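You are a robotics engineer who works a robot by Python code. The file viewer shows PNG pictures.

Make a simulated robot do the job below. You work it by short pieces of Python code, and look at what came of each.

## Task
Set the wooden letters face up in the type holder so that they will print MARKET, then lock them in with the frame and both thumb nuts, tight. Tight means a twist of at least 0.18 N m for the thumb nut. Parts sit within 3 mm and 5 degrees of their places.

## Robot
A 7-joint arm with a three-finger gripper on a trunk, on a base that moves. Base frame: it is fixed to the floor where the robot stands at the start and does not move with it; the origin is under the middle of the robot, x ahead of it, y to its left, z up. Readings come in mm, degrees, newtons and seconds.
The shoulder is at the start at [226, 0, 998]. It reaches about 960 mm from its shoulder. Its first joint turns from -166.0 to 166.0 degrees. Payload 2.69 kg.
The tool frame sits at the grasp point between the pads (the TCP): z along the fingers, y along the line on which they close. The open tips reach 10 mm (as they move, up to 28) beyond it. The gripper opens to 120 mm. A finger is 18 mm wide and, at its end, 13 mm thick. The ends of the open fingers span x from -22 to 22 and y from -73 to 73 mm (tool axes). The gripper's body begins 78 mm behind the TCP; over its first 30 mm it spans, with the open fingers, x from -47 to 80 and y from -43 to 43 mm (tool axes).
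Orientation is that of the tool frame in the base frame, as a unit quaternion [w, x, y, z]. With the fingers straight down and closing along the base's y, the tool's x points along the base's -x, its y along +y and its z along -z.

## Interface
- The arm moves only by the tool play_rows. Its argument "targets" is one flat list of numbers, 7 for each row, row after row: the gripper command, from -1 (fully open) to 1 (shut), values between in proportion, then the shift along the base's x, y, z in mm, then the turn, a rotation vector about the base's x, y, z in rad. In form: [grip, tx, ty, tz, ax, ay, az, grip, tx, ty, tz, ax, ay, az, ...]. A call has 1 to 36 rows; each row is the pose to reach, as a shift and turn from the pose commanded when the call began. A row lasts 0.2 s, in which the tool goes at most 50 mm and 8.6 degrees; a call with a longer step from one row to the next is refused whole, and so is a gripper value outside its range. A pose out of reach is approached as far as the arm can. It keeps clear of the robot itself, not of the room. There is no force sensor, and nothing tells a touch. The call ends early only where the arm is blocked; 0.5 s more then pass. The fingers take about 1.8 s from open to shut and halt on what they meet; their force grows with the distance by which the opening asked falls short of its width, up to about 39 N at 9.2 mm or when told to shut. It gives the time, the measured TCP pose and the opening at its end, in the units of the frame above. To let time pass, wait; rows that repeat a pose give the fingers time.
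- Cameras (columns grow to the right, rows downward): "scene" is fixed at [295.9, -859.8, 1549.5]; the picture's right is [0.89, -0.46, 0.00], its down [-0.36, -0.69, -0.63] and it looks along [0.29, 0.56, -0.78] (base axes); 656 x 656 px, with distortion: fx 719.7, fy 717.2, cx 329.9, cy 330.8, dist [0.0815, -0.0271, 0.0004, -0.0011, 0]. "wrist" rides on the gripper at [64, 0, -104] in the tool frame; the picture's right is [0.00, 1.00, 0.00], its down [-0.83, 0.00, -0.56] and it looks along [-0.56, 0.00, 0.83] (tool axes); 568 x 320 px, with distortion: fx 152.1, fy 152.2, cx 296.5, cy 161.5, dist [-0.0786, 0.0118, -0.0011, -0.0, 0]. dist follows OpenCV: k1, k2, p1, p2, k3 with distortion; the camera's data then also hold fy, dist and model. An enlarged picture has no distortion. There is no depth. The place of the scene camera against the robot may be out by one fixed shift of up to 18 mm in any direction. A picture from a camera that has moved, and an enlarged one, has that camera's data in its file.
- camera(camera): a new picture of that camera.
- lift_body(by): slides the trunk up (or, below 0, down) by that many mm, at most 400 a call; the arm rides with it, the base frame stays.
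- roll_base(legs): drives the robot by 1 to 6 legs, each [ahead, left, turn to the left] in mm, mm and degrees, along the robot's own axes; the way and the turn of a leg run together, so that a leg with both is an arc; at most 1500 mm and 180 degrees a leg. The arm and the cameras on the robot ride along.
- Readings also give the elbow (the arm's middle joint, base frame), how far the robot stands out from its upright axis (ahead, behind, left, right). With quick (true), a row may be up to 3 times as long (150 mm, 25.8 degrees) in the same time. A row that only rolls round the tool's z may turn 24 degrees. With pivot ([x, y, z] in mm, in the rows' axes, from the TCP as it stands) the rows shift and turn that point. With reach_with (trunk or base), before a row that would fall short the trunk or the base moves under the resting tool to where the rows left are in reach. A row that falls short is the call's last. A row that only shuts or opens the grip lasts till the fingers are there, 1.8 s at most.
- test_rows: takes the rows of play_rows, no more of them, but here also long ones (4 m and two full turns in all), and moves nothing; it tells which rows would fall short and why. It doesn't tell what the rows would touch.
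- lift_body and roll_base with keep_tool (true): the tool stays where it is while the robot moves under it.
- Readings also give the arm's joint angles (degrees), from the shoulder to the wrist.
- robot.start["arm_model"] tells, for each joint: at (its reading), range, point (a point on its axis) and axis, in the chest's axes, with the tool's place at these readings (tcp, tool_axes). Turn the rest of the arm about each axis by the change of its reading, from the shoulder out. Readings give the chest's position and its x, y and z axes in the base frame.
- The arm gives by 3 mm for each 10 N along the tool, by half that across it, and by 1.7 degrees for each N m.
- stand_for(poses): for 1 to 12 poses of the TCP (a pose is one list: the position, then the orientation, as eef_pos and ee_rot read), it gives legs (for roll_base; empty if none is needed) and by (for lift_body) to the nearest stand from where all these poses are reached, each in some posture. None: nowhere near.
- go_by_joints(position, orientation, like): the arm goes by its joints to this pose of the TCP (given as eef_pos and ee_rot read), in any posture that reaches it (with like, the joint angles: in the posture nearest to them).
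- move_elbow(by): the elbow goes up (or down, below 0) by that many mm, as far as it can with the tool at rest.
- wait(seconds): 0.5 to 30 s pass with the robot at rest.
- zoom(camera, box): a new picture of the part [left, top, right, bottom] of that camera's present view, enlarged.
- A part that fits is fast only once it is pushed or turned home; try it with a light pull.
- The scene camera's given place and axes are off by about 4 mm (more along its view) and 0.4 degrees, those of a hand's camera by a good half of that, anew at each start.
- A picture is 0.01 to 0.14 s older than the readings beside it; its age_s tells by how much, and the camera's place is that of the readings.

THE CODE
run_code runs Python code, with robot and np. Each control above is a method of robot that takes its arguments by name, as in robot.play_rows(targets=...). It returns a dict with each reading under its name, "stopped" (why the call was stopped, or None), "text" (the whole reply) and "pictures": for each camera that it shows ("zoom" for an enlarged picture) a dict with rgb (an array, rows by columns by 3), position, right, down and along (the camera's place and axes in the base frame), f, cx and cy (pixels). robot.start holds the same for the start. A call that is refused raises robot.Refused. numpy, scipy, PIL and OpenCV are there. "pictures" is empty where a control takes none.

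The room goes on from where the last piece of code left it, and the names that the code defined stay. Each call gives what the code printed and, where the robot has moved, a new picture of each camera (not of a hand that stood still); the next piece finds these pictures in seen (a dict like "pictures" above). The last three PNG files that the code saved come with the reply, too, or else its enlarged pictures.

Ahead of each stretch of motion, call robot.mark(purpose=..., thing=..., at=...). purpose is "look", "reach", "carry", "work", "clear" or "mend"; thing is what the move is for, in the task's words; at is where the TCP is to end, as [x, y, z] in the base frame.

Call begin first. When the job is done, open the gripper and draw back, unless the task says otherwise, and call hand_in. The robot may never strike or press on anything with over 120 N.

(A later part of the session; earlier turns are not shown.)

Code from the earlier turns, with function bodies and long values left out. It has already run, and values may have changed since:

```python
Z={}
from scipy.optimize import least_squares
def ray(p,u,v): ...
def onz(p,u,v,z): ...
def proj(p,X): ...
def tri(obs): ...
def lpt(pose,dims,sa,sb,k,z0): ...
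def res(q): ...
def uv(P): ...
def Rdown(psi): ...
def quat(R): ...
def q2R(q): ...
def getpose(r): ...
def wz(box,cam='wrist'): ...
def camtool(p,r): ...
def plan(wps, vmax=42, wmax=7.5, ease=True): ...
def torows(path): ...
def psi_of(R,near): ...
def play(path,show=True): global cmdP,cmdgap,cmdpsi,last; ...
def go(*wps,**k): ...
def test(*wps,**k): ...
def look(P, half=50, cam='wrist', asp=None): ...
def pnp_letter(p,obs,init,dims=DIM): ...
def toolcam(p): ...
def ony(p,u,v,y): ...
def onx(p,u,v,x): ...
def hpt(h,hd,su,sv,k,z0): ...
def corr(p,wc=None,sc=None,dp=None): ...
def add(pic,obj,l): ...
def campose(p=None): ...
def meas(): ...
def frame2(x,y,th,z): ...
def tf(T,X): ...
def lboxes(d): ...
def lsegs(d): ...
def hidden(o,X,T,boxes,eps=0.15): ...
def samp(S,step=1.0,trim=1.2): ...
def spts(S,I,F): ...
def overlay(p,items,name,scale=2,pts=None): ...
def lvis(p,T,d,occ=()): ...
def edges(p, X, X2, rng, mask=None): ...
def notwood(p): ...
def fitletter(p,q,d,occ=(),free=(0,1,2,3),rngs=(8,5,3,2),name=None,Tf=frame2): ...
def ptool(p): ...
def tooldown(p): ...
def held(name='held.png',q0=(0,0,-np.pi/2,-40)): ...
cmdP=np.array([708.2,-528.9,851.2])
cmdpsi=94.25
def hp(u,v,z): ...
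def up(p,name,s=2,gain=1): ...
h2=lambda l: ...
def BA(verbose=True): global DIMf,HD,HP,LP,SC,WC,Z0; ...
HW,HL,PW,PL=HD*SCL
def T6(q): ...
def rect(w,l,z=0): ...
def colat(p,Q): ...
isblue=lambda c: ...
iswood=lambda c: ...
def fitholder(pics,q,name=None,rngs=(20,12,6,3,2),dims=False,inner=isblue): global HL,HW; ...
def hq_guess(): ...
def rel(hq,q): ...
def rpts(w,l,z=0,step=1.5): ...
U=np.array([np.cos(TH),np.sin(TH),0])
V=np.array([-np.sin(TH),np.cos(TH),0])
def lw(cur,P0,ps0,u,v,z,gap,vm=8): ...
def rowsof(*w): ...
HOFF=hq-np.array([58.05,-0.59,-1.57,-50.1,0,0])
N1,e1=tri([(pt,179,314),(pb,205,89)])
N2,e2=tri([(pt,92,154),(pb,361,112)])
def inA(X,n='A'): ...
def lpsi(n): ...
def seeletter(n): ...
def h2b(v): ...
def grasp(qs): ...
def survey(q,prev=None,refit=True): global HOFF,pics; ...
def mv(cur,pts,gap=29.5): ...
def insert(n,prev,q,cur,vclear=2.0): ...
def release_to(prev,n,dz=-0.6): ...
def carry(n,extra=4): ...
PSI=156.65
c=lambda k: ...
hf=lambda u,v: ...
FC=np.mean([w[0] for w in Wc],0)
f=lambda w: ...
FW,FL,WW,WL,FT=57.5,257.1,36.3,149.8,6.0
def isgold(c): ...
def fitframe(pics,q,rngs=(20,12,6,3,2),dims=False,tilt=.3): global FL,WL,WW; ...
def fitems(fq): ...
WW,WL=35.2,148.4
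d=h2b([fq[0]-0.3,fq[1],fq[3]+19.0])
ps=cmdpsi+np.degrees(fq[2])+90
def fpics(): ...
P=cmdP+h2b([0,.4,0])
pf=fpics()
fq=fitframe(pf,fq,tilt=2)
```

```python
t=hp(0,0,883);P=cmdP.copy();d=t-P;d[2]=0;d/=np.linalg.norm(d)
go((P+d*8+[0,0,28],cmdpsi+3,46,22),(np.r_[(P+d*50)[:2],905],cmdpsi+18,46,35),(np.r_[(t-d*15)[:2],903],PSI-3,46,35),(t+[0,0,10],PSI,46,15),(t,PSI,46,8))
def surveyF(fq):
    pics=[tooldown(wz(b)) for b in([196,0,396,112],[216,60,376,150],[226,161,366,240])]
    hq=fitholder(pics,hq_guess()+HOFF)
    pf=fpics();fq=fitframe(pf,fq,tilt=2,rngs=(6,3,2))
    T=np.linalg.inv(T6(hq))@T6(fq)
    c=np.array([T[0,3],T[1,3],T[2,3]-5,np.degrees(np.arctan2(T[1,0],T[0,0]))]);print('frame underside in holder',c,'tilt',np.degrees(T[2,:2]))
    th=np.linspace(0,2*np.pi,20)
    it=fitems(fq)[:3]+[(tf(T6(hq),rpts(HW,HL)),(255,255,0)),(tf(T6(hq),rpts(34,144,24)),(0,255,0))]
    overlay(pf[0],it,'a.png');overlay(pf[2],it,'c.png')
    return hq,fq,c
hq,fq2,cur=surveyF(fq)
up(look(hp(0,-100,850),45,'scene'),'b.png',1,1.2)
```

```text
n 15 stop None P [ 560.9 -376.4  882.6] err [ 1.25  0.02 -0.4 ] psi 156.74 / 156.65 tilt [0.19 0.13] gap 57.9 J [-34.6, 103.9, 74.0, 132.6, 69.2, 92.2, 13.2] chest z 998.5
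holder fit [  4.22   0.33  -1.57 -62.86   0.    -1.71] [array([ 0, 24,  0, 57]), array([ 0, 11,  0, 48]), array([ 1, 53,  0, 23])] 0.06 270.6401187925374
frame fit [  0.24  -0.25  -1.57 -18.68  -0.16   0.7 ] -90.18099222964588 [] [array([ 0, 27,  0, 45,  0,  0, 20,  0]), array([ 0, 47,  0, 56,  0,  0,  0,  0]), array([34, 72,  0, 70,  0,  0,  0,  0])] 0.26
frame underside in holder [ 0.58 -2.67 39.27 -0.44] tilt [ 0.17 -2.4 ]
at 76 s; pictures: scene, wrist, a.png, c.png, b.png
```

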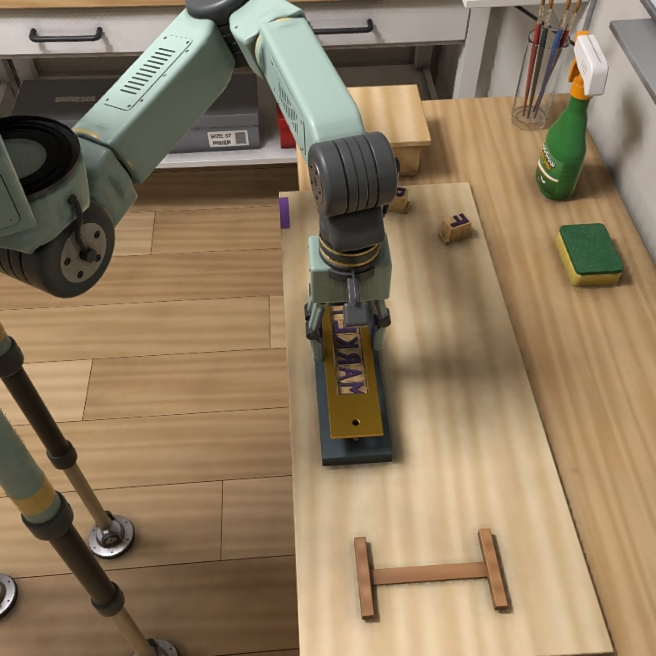

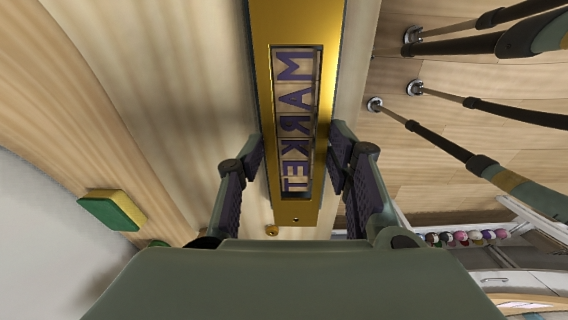

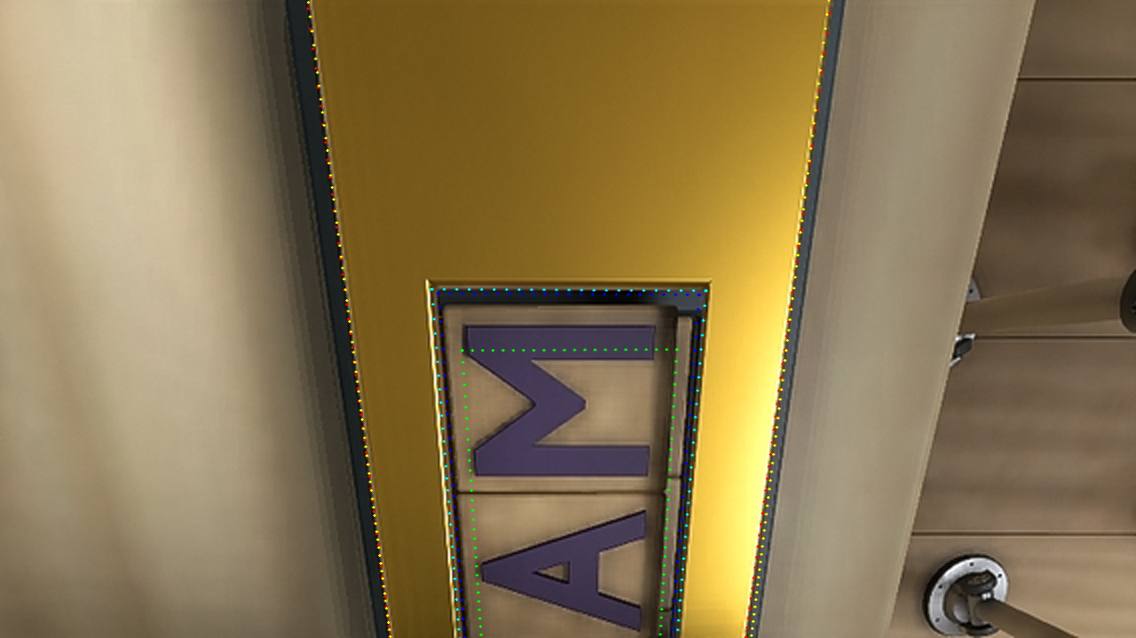

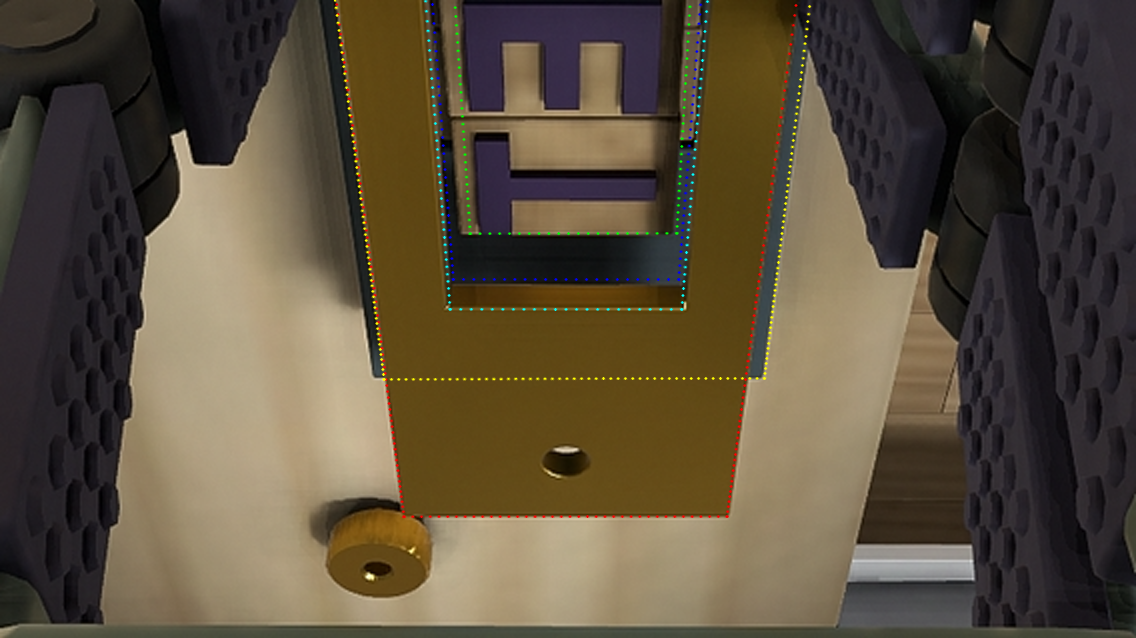

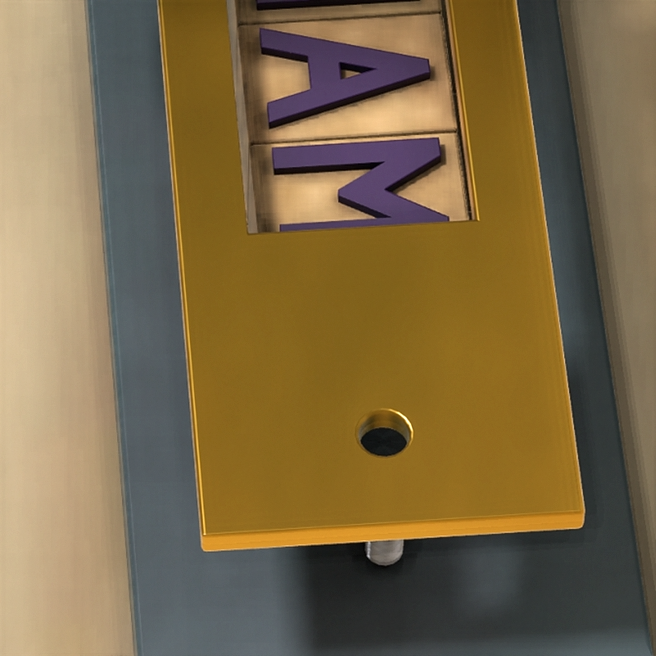

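```python
iswood=lambda c:(c[:,0]>c[:,2]*1.04)&(c[:,2]>c[:,1]*0.6)&(c[:,0]>c[:,1]*.97)
Z['F1']=wz([236,30,356,98]);Z['F2']=wz([249,165,343,218]);Z['F3']=wz([240,95,352,158])
pics=[tooldown(wz(b)) for b in([196,0,396,112],[216,60,376,150],[226,161,366,240])]
g=hq_guess()+HOFF;g[4:]=[0,.2];g[3]=-55.2;print(g)
hq=fitholder(pics,g,rngs=(12,8,5,3,2))
it=lambda:fitems(fq2)[1:3]+[(tf(T6(hq),rpts(HW,HL)),(255,255,0))]+[(tf(T6(hq)@frame2(.35,v,0,0),rpts(33.6,23.6,23.4)),(0,255,0)) for v in(-61.3,-13.3,34.7)]+[(tf(T6(hq)@frame2(0,59.8,0,0),rpts(33.6,23.6,23.4)),(255,0,255))]
overlay(tooldown(Z['F1']),it(),'a.png');overlay(tooldown(Z['F2']),it(),'c.png');overlay(tooldown(Z['F3']),it(),'b.png')
def frel(hq,fq):
    T=np.linalg.inv(T6(hq))@T6(fq);c=np.array([T[0,3],T[1,3],T[2,3]-5,np.degrees(np.arctan2(T[1,0],T[0,0]))]);print('frame underside in holder',c,'tilt',np.degrees(T[2,:2]));return c
cur=frel(hq,fq)
```

```text
[  0.33  -0.58  -1.56 -55.2    0.     0.2 ]
holder fit [ -0.53  -0.49  -1.57 -54.69  -0.     0.22] [array([ 0, 10,  0, 56]), array([ 0, 11,  0, 45]), array([ 1, 54,  0, 17])] 0.0 270.6401187925374
frame underside in holder [-0.44  0.62 30.76 -0.26] tilt [ 0.21 -0.34]
at 76 s; pictures: a.png, c.png, b.png
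```

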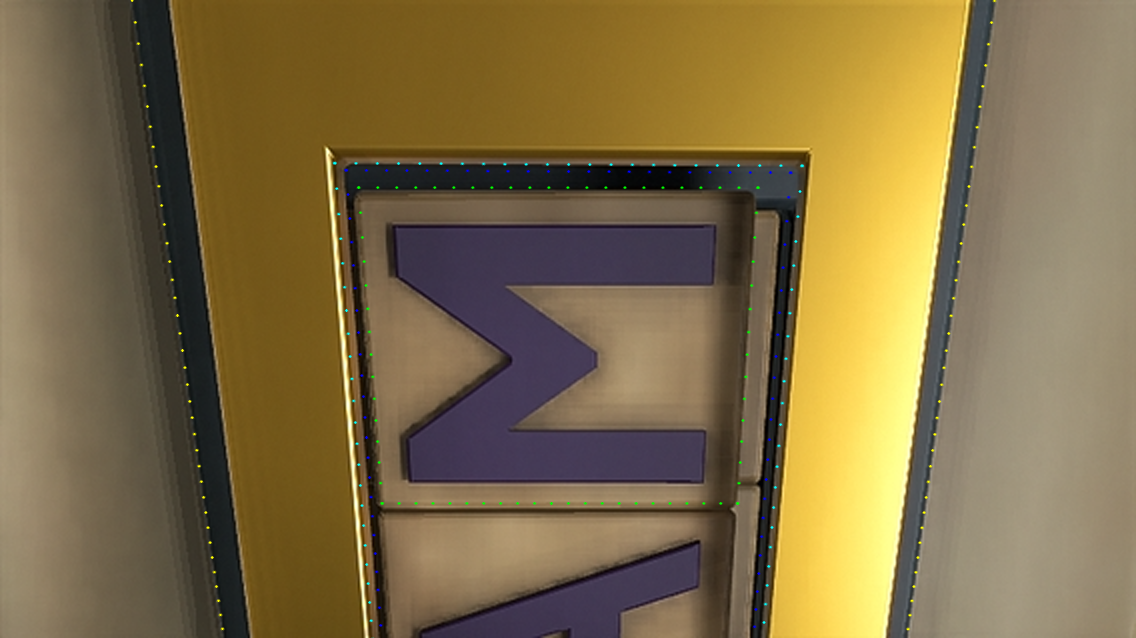

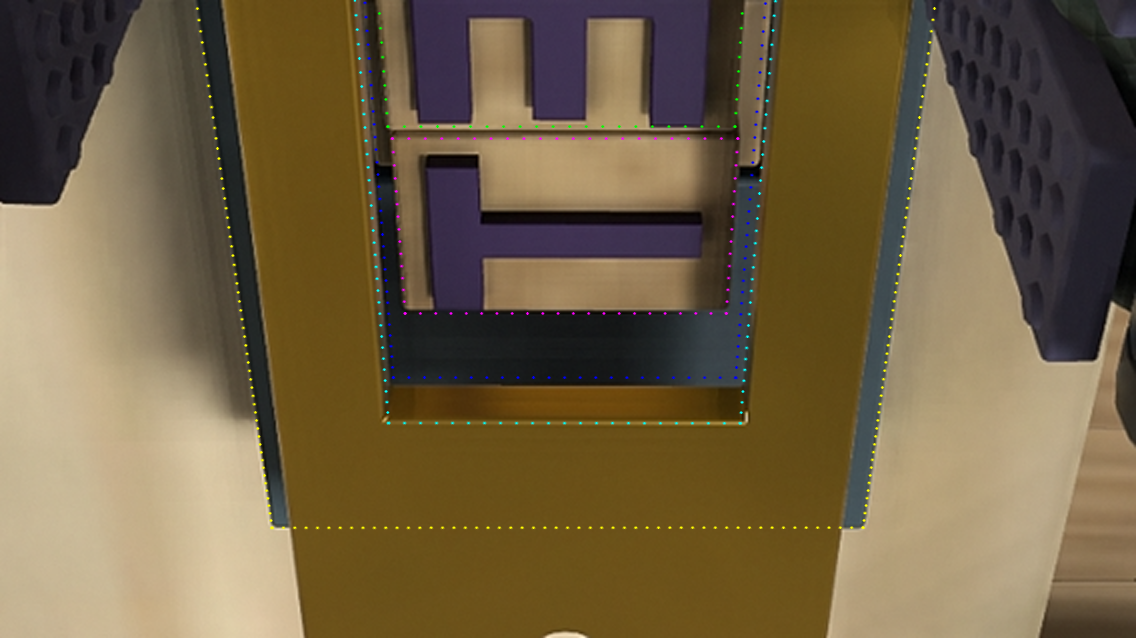

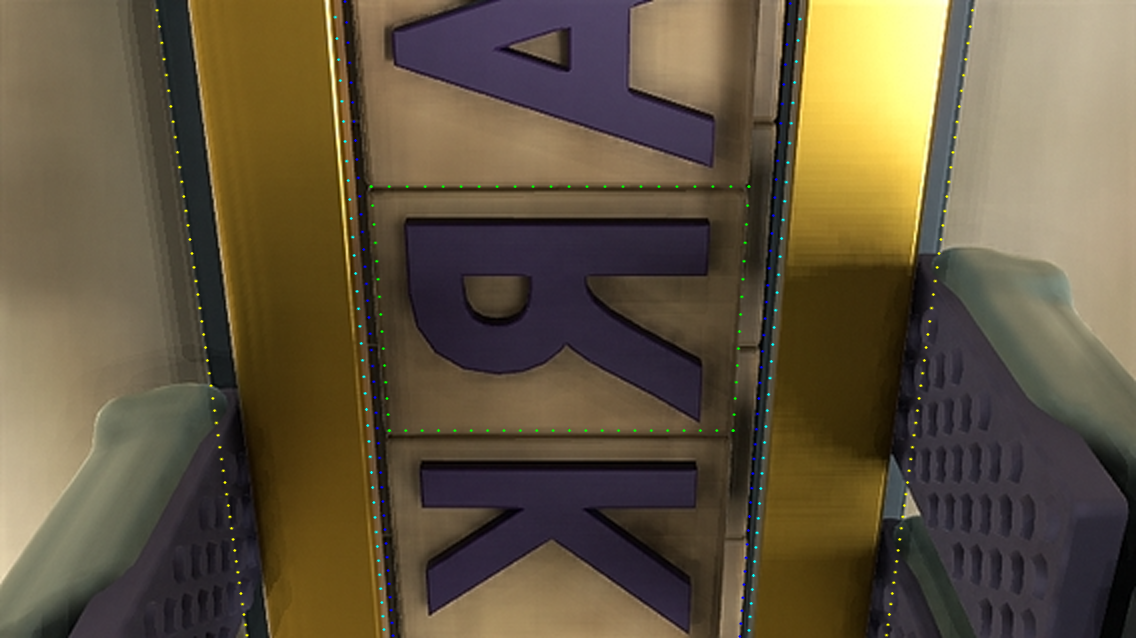

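```python
P=cmdP.copy();ps=cmdpsi+0.35
play(rowsof((P+U*.8-V*.3+[0,0,-2.5],ps,46),(P+U*.8-V*.3+[0,0,-5],ps,46)))
def surveyF(g):
    pics=[tooldown(wz(b)) for b in([196,0,396,112],[216,60,376,150],[226,161,366,240])]
    hq=fitholder(pics,g,rngs=(8,5,3,2));c=frel(hq,fq)
    it=fitems(fq)[1:3]+[(tf(T6(hq),rpts(HW,HL)),(255,255,0))]+[(tf(T6(hq)@frame2(.5,v,0,0),rpts(33.6,23.6,23.4)),(0,255,0)) for v in(-61.3,-13.3,34.7)]+[(tf(T6(hq)@frame2(0,59.8,0,0),rpts(33.6,23.6,23.4)),(255,0,255))]
    overlay(tooldown(wz([236,30,356,98])),it,'a.png');overlay(tooldown(wz([249,170,343,223])),it,'c.png')
    return hq,c
hq,cur=surveyF(hq+[.4,.7,-.005,5,0,0])
```

```text
n 2 stop None P [ 560.4 -377.3  879.3] err [ 0.13 -0.29  1.3 ] psi 157.25 / 157.0 tilt [0.1  0.06] gap 57.9 J [-34.4, 103.8, 74.8, 132.5, 69.8, 91.7, 12.7] chest z 998.5
holder fit [  0.65   0.75  -1.58 -50.42   0.     0.25] [array([ 0, 56,  0, 31]), array([ 0, 35,  0, 39]), array([ 2, 53,  0, 30])] 0.0 270.6401187925374
frame underside in holder [ 0.8  -0.55 26.49  0.19] tilt [ 0.22 -0.31]
at 77 s; pictures: scene, wrist, a.png, c.png
```

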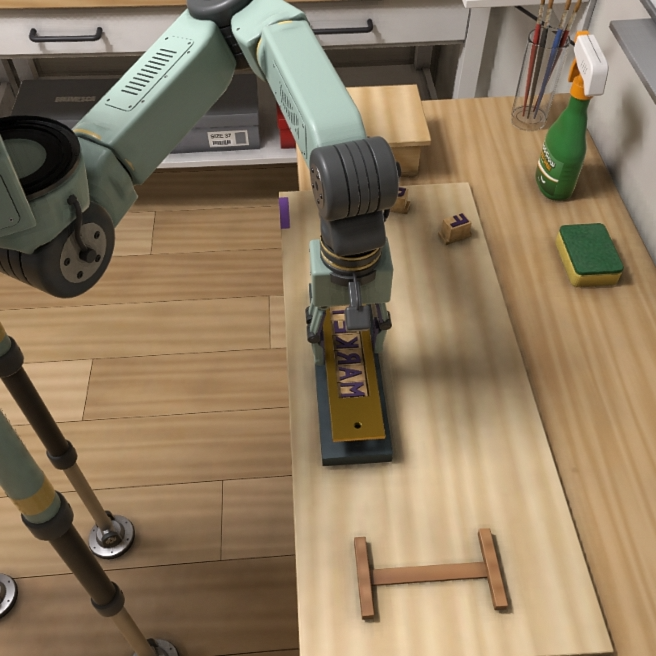

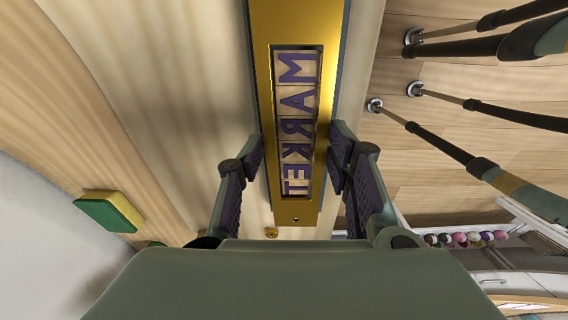

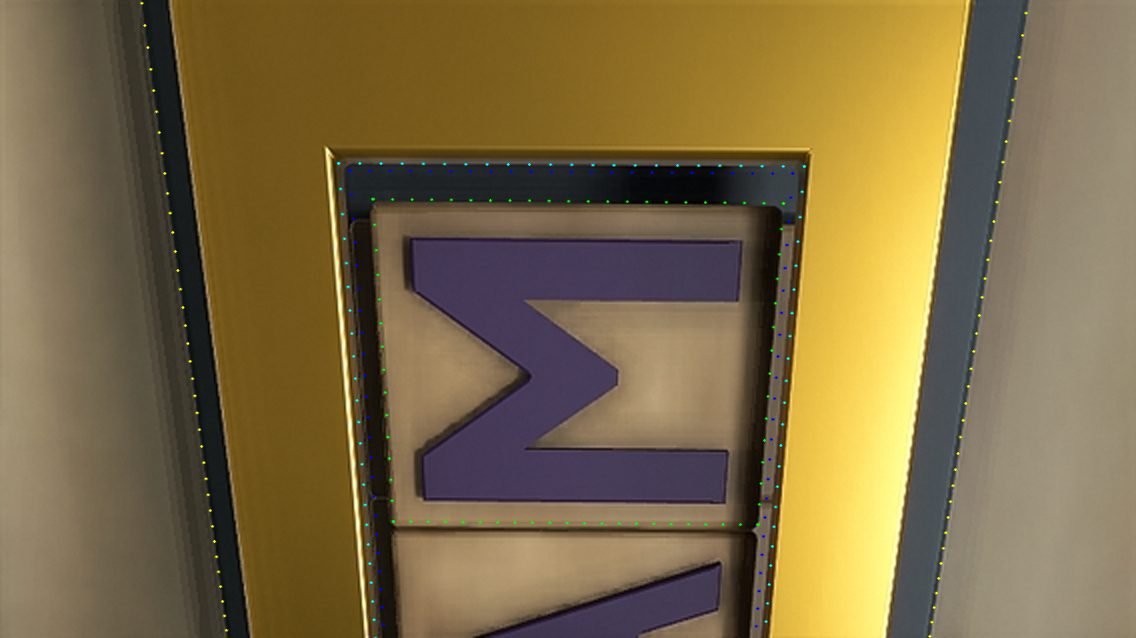

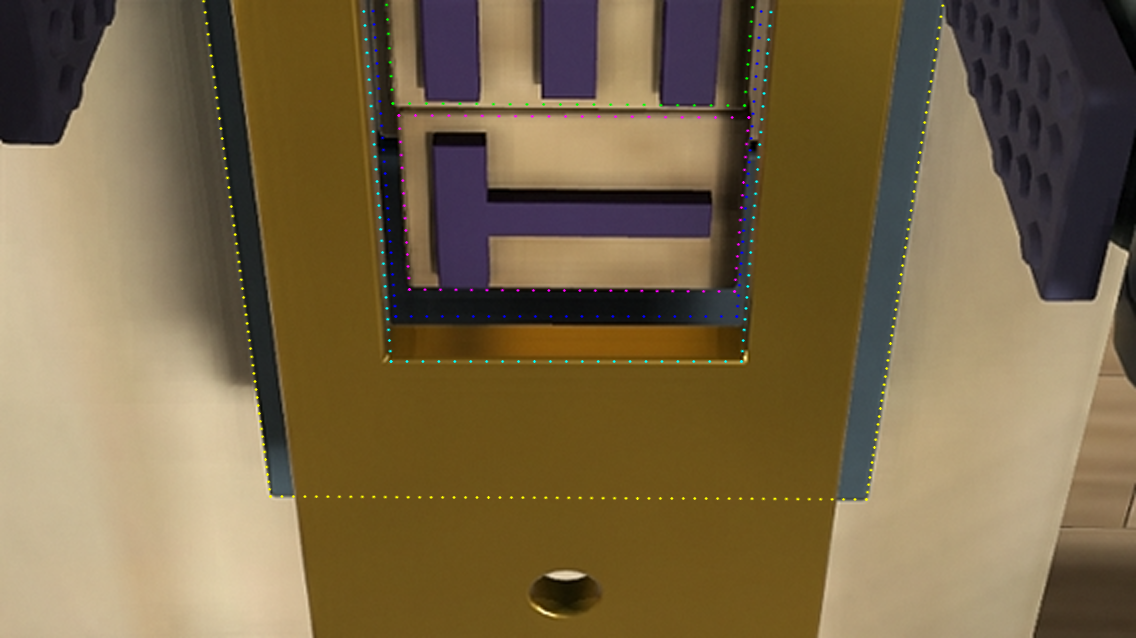

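```python
P=cmdP.copy();ps=cmdpsi-0.1
play(rowsof((P-U*.55+V*.6+[0,0,-1.5],ps,46),(P-U*.55+V*.6+[0,0,-4],ps,46),(P-U*.6+V*.6+[0,0,-7],ps,46)))
hq,cur=surveyF(hq+[-.6,-.5,0,7,0,0])
pf=fpics();fq2=fitframe(pf,fq,tilt=2,rngs=(6,3,2))
up(look(hp(0,-112,848),28,'scene'),'b.png',1,1.2)
```

```text
n 3 stop None P [ 561.1 -377.3  871.2] err [ 1.15 -1.08  0.2 ] psi 157.25 / 156.9 tilt [0.1  0.06] gap 57.9 J [-34.4, 103.3, 75.7, 133.1, 70.8, 91.2, 12.5] chest z 998.5
holder fit [  0.05   0.13  -1.58 -43.12   0.09   0.25] [array([ 0, 53,  0, 52]), array([ 0, 33,  0, 42]), array([ 4, 54,  0, 57])] 0.01 270.6401187925374
frame underside in holder [ 0.14  0.07 19.19  0.23] tilt [ 0.31 -0.31]
frame fit [ -0.59  -0.29  -1.57 -18.6   -0.12   0.54] -90.19696137028454 [] [array([ 0, 29,  0, 44,  0,  0, 20,  0]), array([ 0, 47,  0, 56,  0,  0,  0,  0]), array([35, 71,  0, 71,  0,  0,  0,  0])] 0.25
at 78 s; pictures: scene, wrist, a.png, c.png, b.png
```

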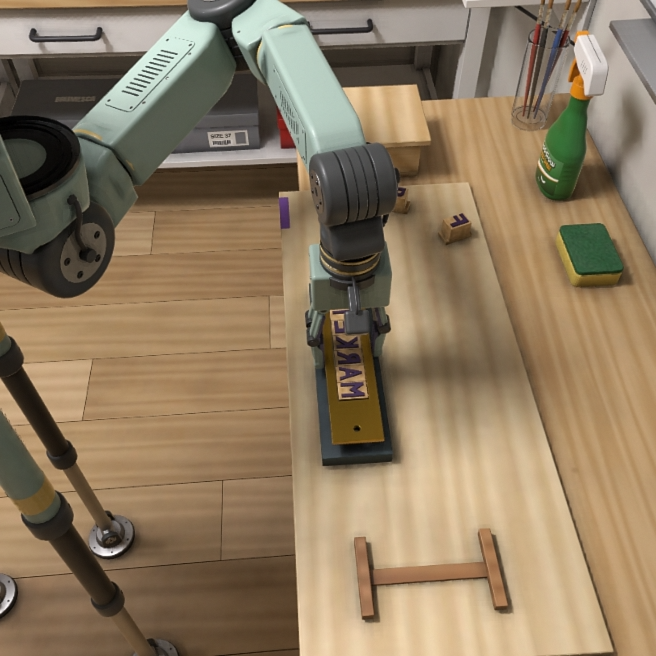

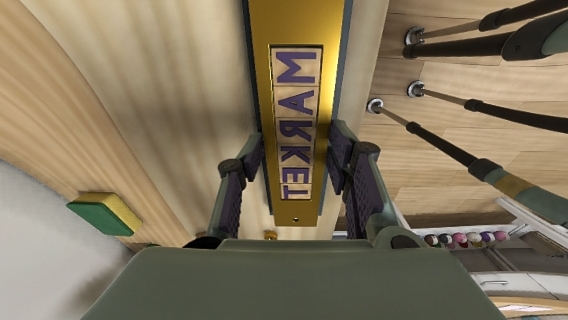

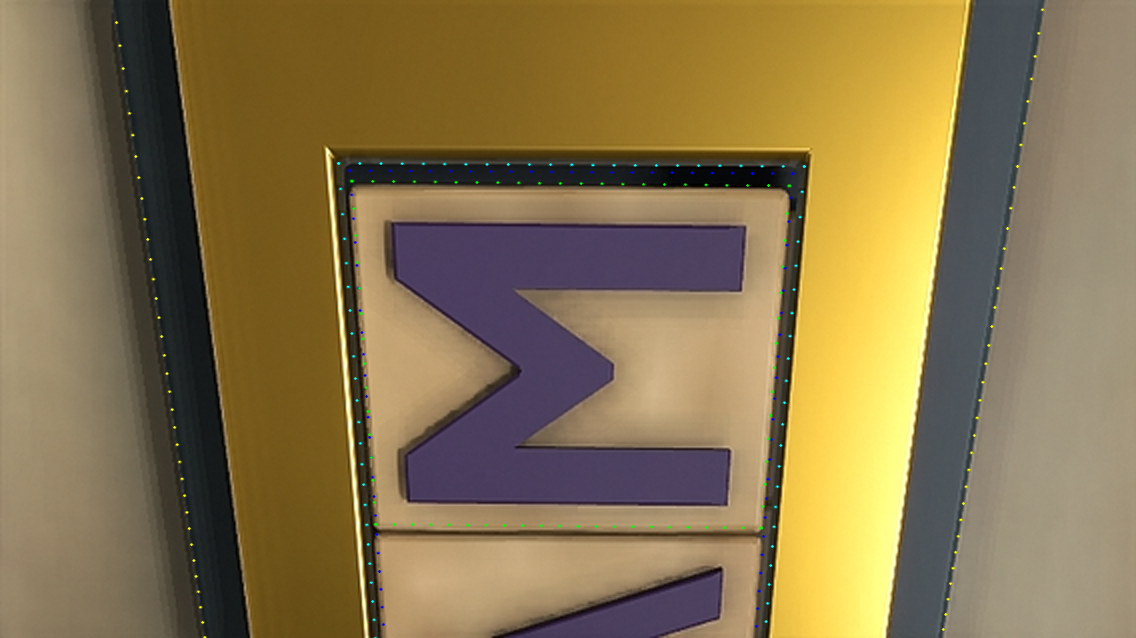

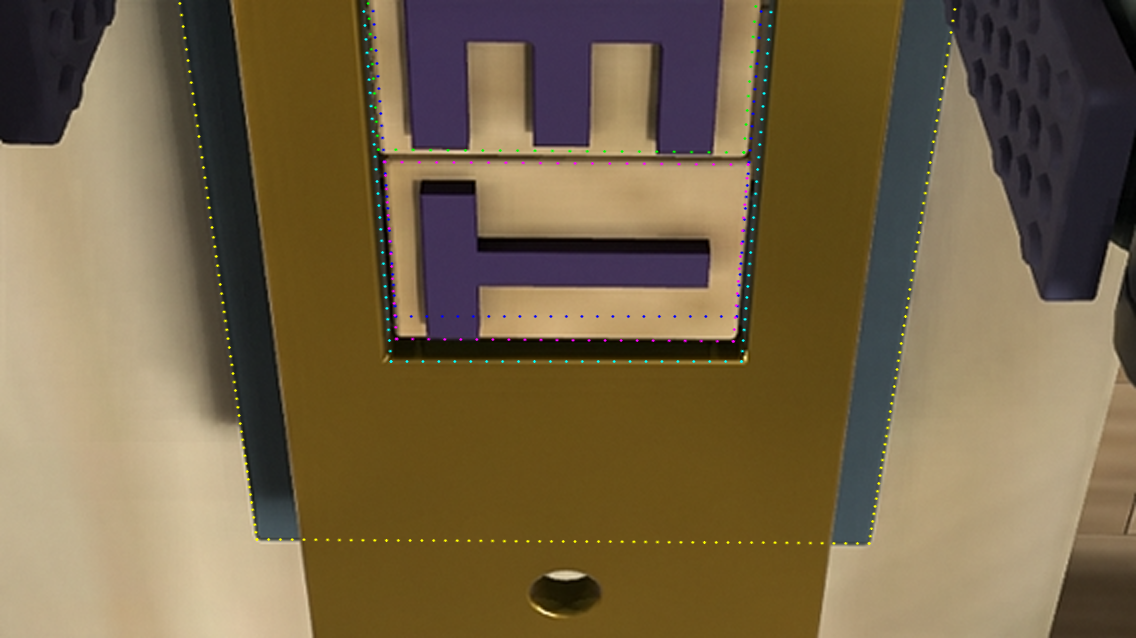

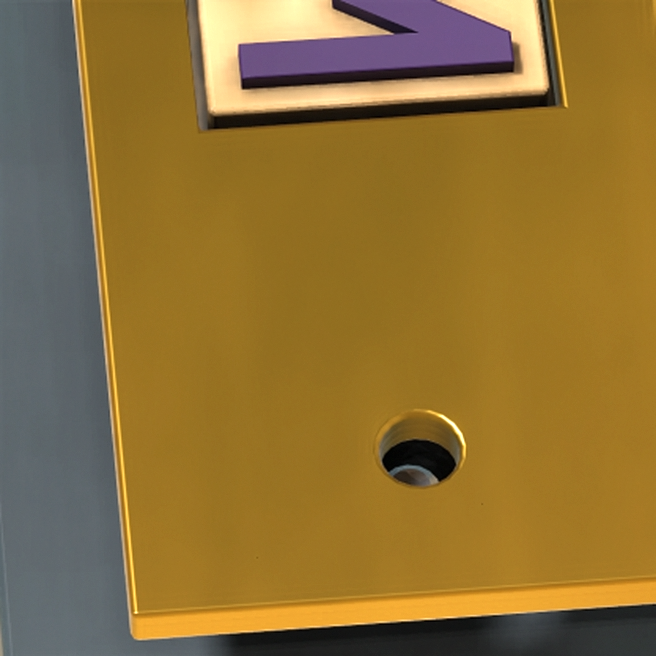

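```python
P=cmdP.copy();ps=cmdpsi-0.2
play(rowsof(*[(P+V*.2+[0,0,-z],ps,46) for z in(1.5,3.5,6,9)]))
hq,cur=surveyF(hq+[-.2,0,0,9,0,0])
pf=fpics();fq2=fitframe(pf,fq,tilt=2,rngs=(6,3,2))
up(look(hp(0,-112,843),28,'scene'),'b.png',1,1.2)
```

```text
n 4 stop None P [ 560.9 -375.4  862.4] err [0.87 0.64 0.4 ] psi 157.25 / 156.7 tilt [0.1  0.06] gap 57.9 J [-34.6, 102.8, 77.0, 133.6, 72.0, 90.5, 12.4] chest z 998.5
holder fit [  0.49   0.08  -1.58 -34.16   0.09   0.65] [array([ 0, 50,  0, 50]), array([ 0, 31,  0, 37]), array([ 6, 55,  0, 66])] 0.03 270.6401187925374
frame underside in holder [ 0.11 -0.44 10.23  0.12] tilt [0.3 0.1]
frame fit [ -0.41  -0.29  -1.57 -18.59  -0.18   0.57] -90.21979661027703 [] [array([ 0, 32,  0, 45,  0,  0, 20,  0]), array([ 0, 48,  0, 56,  0,  0,  0,  0]), array([35, 72,  0, 71,  0,  0,  0,  0])] 0.23
at 79 s; pictures: scene, wrist, a.png, c.png, b.png
```

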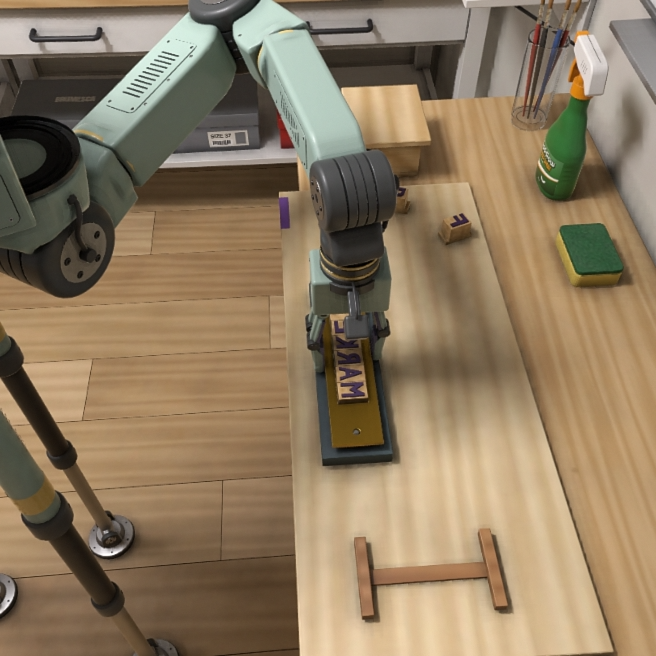

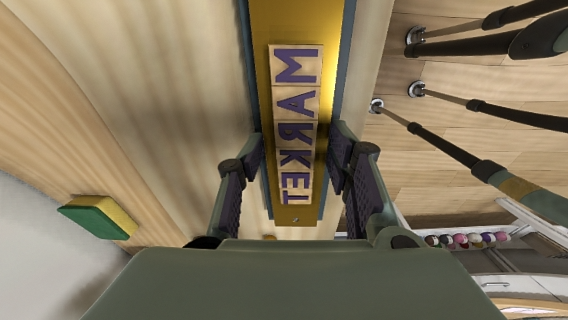

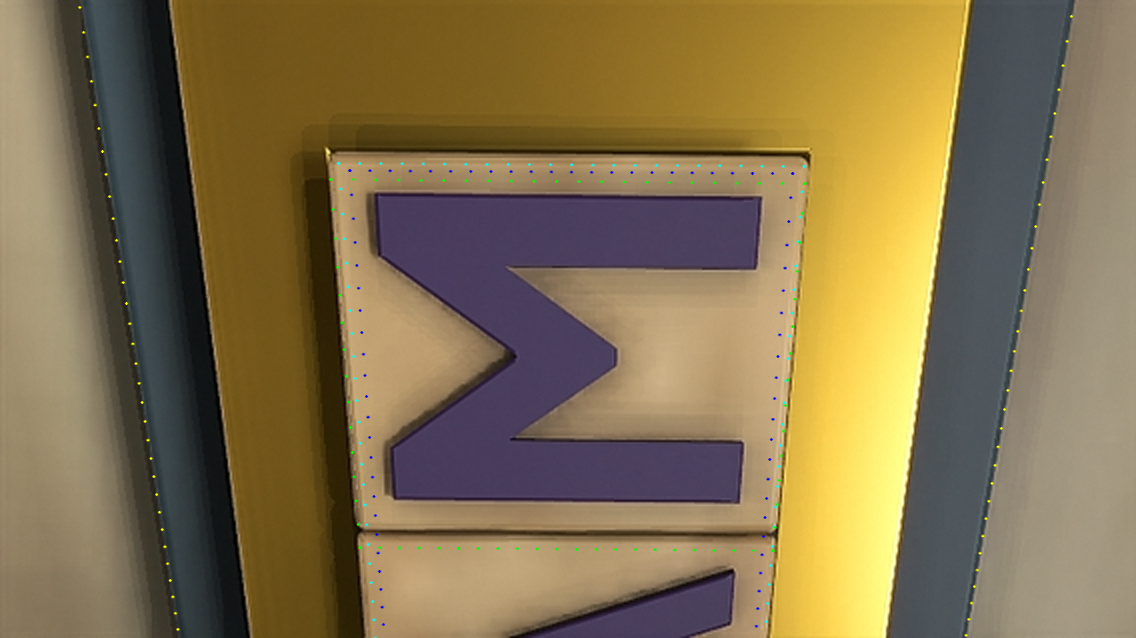

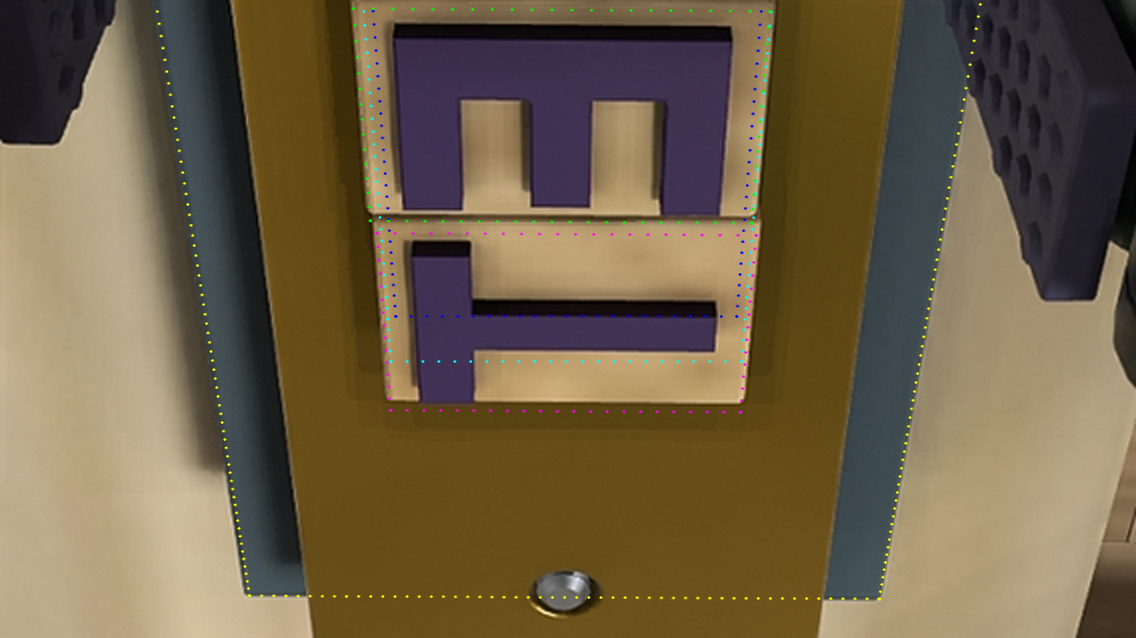

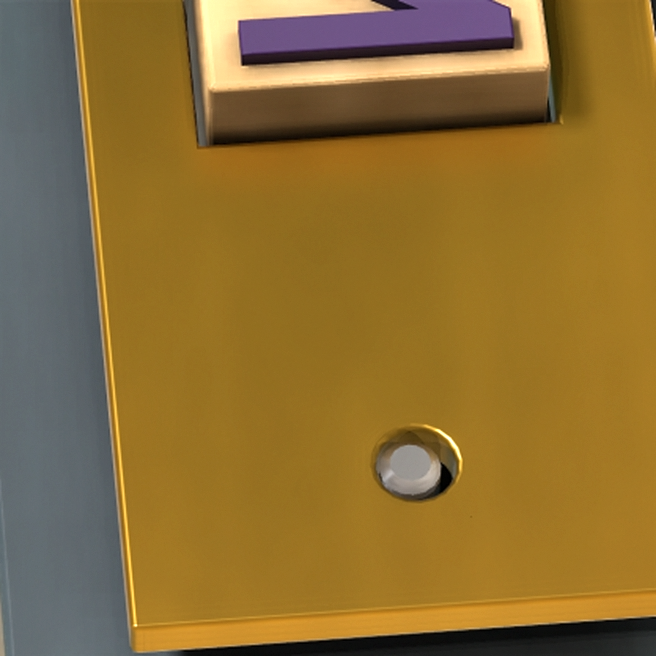

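```python
P=cmdP.copy();ps=cmdpsi
play(rowsof(*[(P-U*.15+[0,0,-z],ps,46) for z in(4,7,9)]))
hq,cur=surveyF(hq+[0,0,0,9,0,-.3])
pf=fpics();fq2=fitframe(pf,fq,tilt=2,rngs=(6,3,2))
up(look(hp(0,-112,838),28,'scene'),'b.png',1,1.2)
```

```text
n 3 stop None P [ 560.8 -375.9  854.6] err [0.91 0.08 1.6 ] psi 157.25 / 156.7 tilt [0.1  0.06] gap 57.9 J [-34.7, 102.3, 78.1, 134.1, 73.1, 89.9, 12.3] chest z 998.6
holder fit [  0.37  -0.17  -1.58 -26.9    0.23   0.49] [array([ 0, 47,  0, 48]), array([ 0, 30,  0, 36]), array([ 9, 55,  0, 66])] 0.03 270.6401187925374
frame underside in holder [-0.15 -0.21  2.98  0.15] tilt [ 0.45 -0.06]
frame fit [ -1.36  -0.3   -1.57 -18.51  -0.13   0.35] -90.23106495097124 [] [array([ 0, 28,  0, 45,  0,  0, 20,  0]), array([ 0, 49,  0, 55,  0,  0,  0,  0]), array([31, 71,  0, 71,  0,  0,  0,  0])] 0.03
at 80 s; pictures: scene, wrist, a.png, c.png, b.png
```

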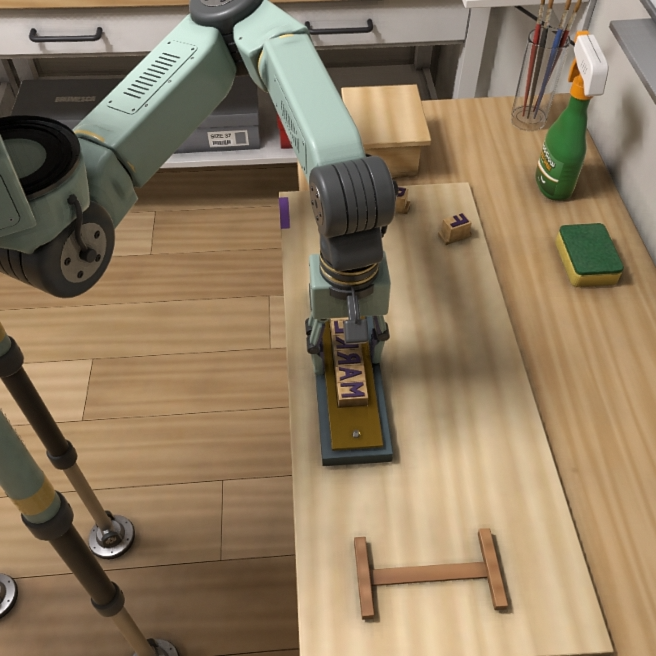

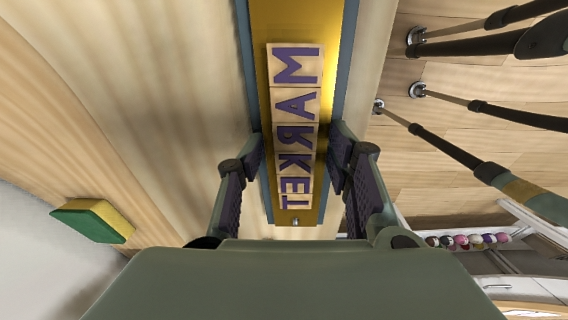

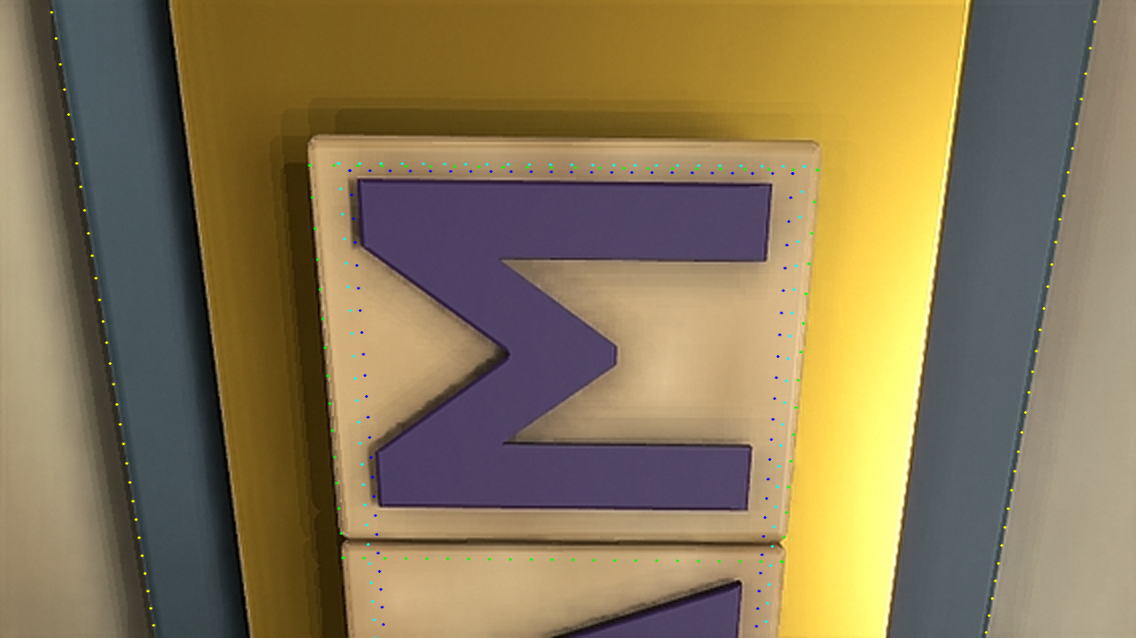

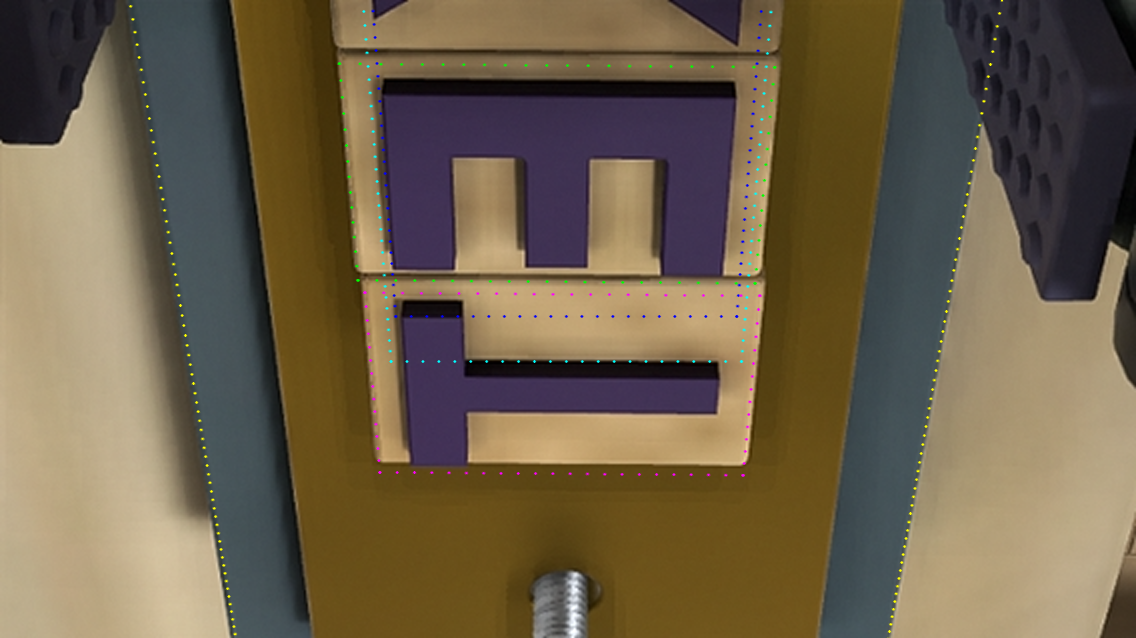

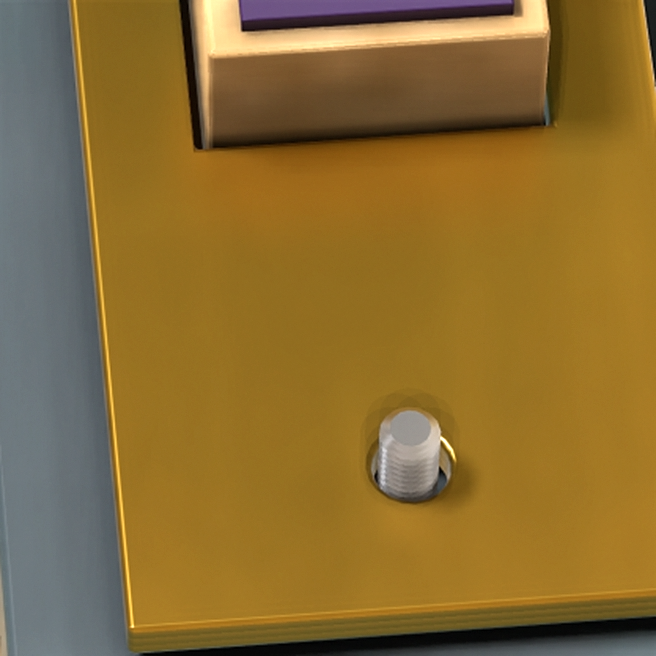

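```python
robot.mark(purpose='clear',thing='frame',at=list(cmdP+[0,0,45]))
P=cmdP.copy();ps=cmdpsi
play(rowsof((P+[0,0,1],ps,57),(P+[0,0,1.5],ps,63),(P+[0,0,3],ps,70),(P+[0,0,20],ps,70),(P+[0,0,44],ps,66)),show=False)
t=np.r_[N1[:2],842];robot.mark(purpose='reach',thing='thumb nut',at=list(t))
d=t-cmdP;d[2]=0;d/=np.linalg.norm(d)
go((cmdP+d*20+[0,0,6],ps+7,60),(t-d*20+[0,0,50],243,44),(t+[0,0,28],250,44,22))
Z['n1']=wz([249,105,343,158]);up(Z['n1'],'a.png')
up(look(hp(0,0,840),100,'scene'),'b.png',1,1.1)
up(look(N2,22,'scene'),'c.png',1,1.1)
```

```text
n 13 stop None P [ 688.5 -196.1  869. ] err [ 2.08  0.39 -1.  ] psi 250.19 / 250.0 tilt [-0.04 -0.23] gap 44.5 J [-62.1, 108.1, 82.8, 121.0, 70.7, 86.5, -39.5] chest z 998.1
at 85 s; pictures: scene, wrist, a.png, b.png, c.png
```

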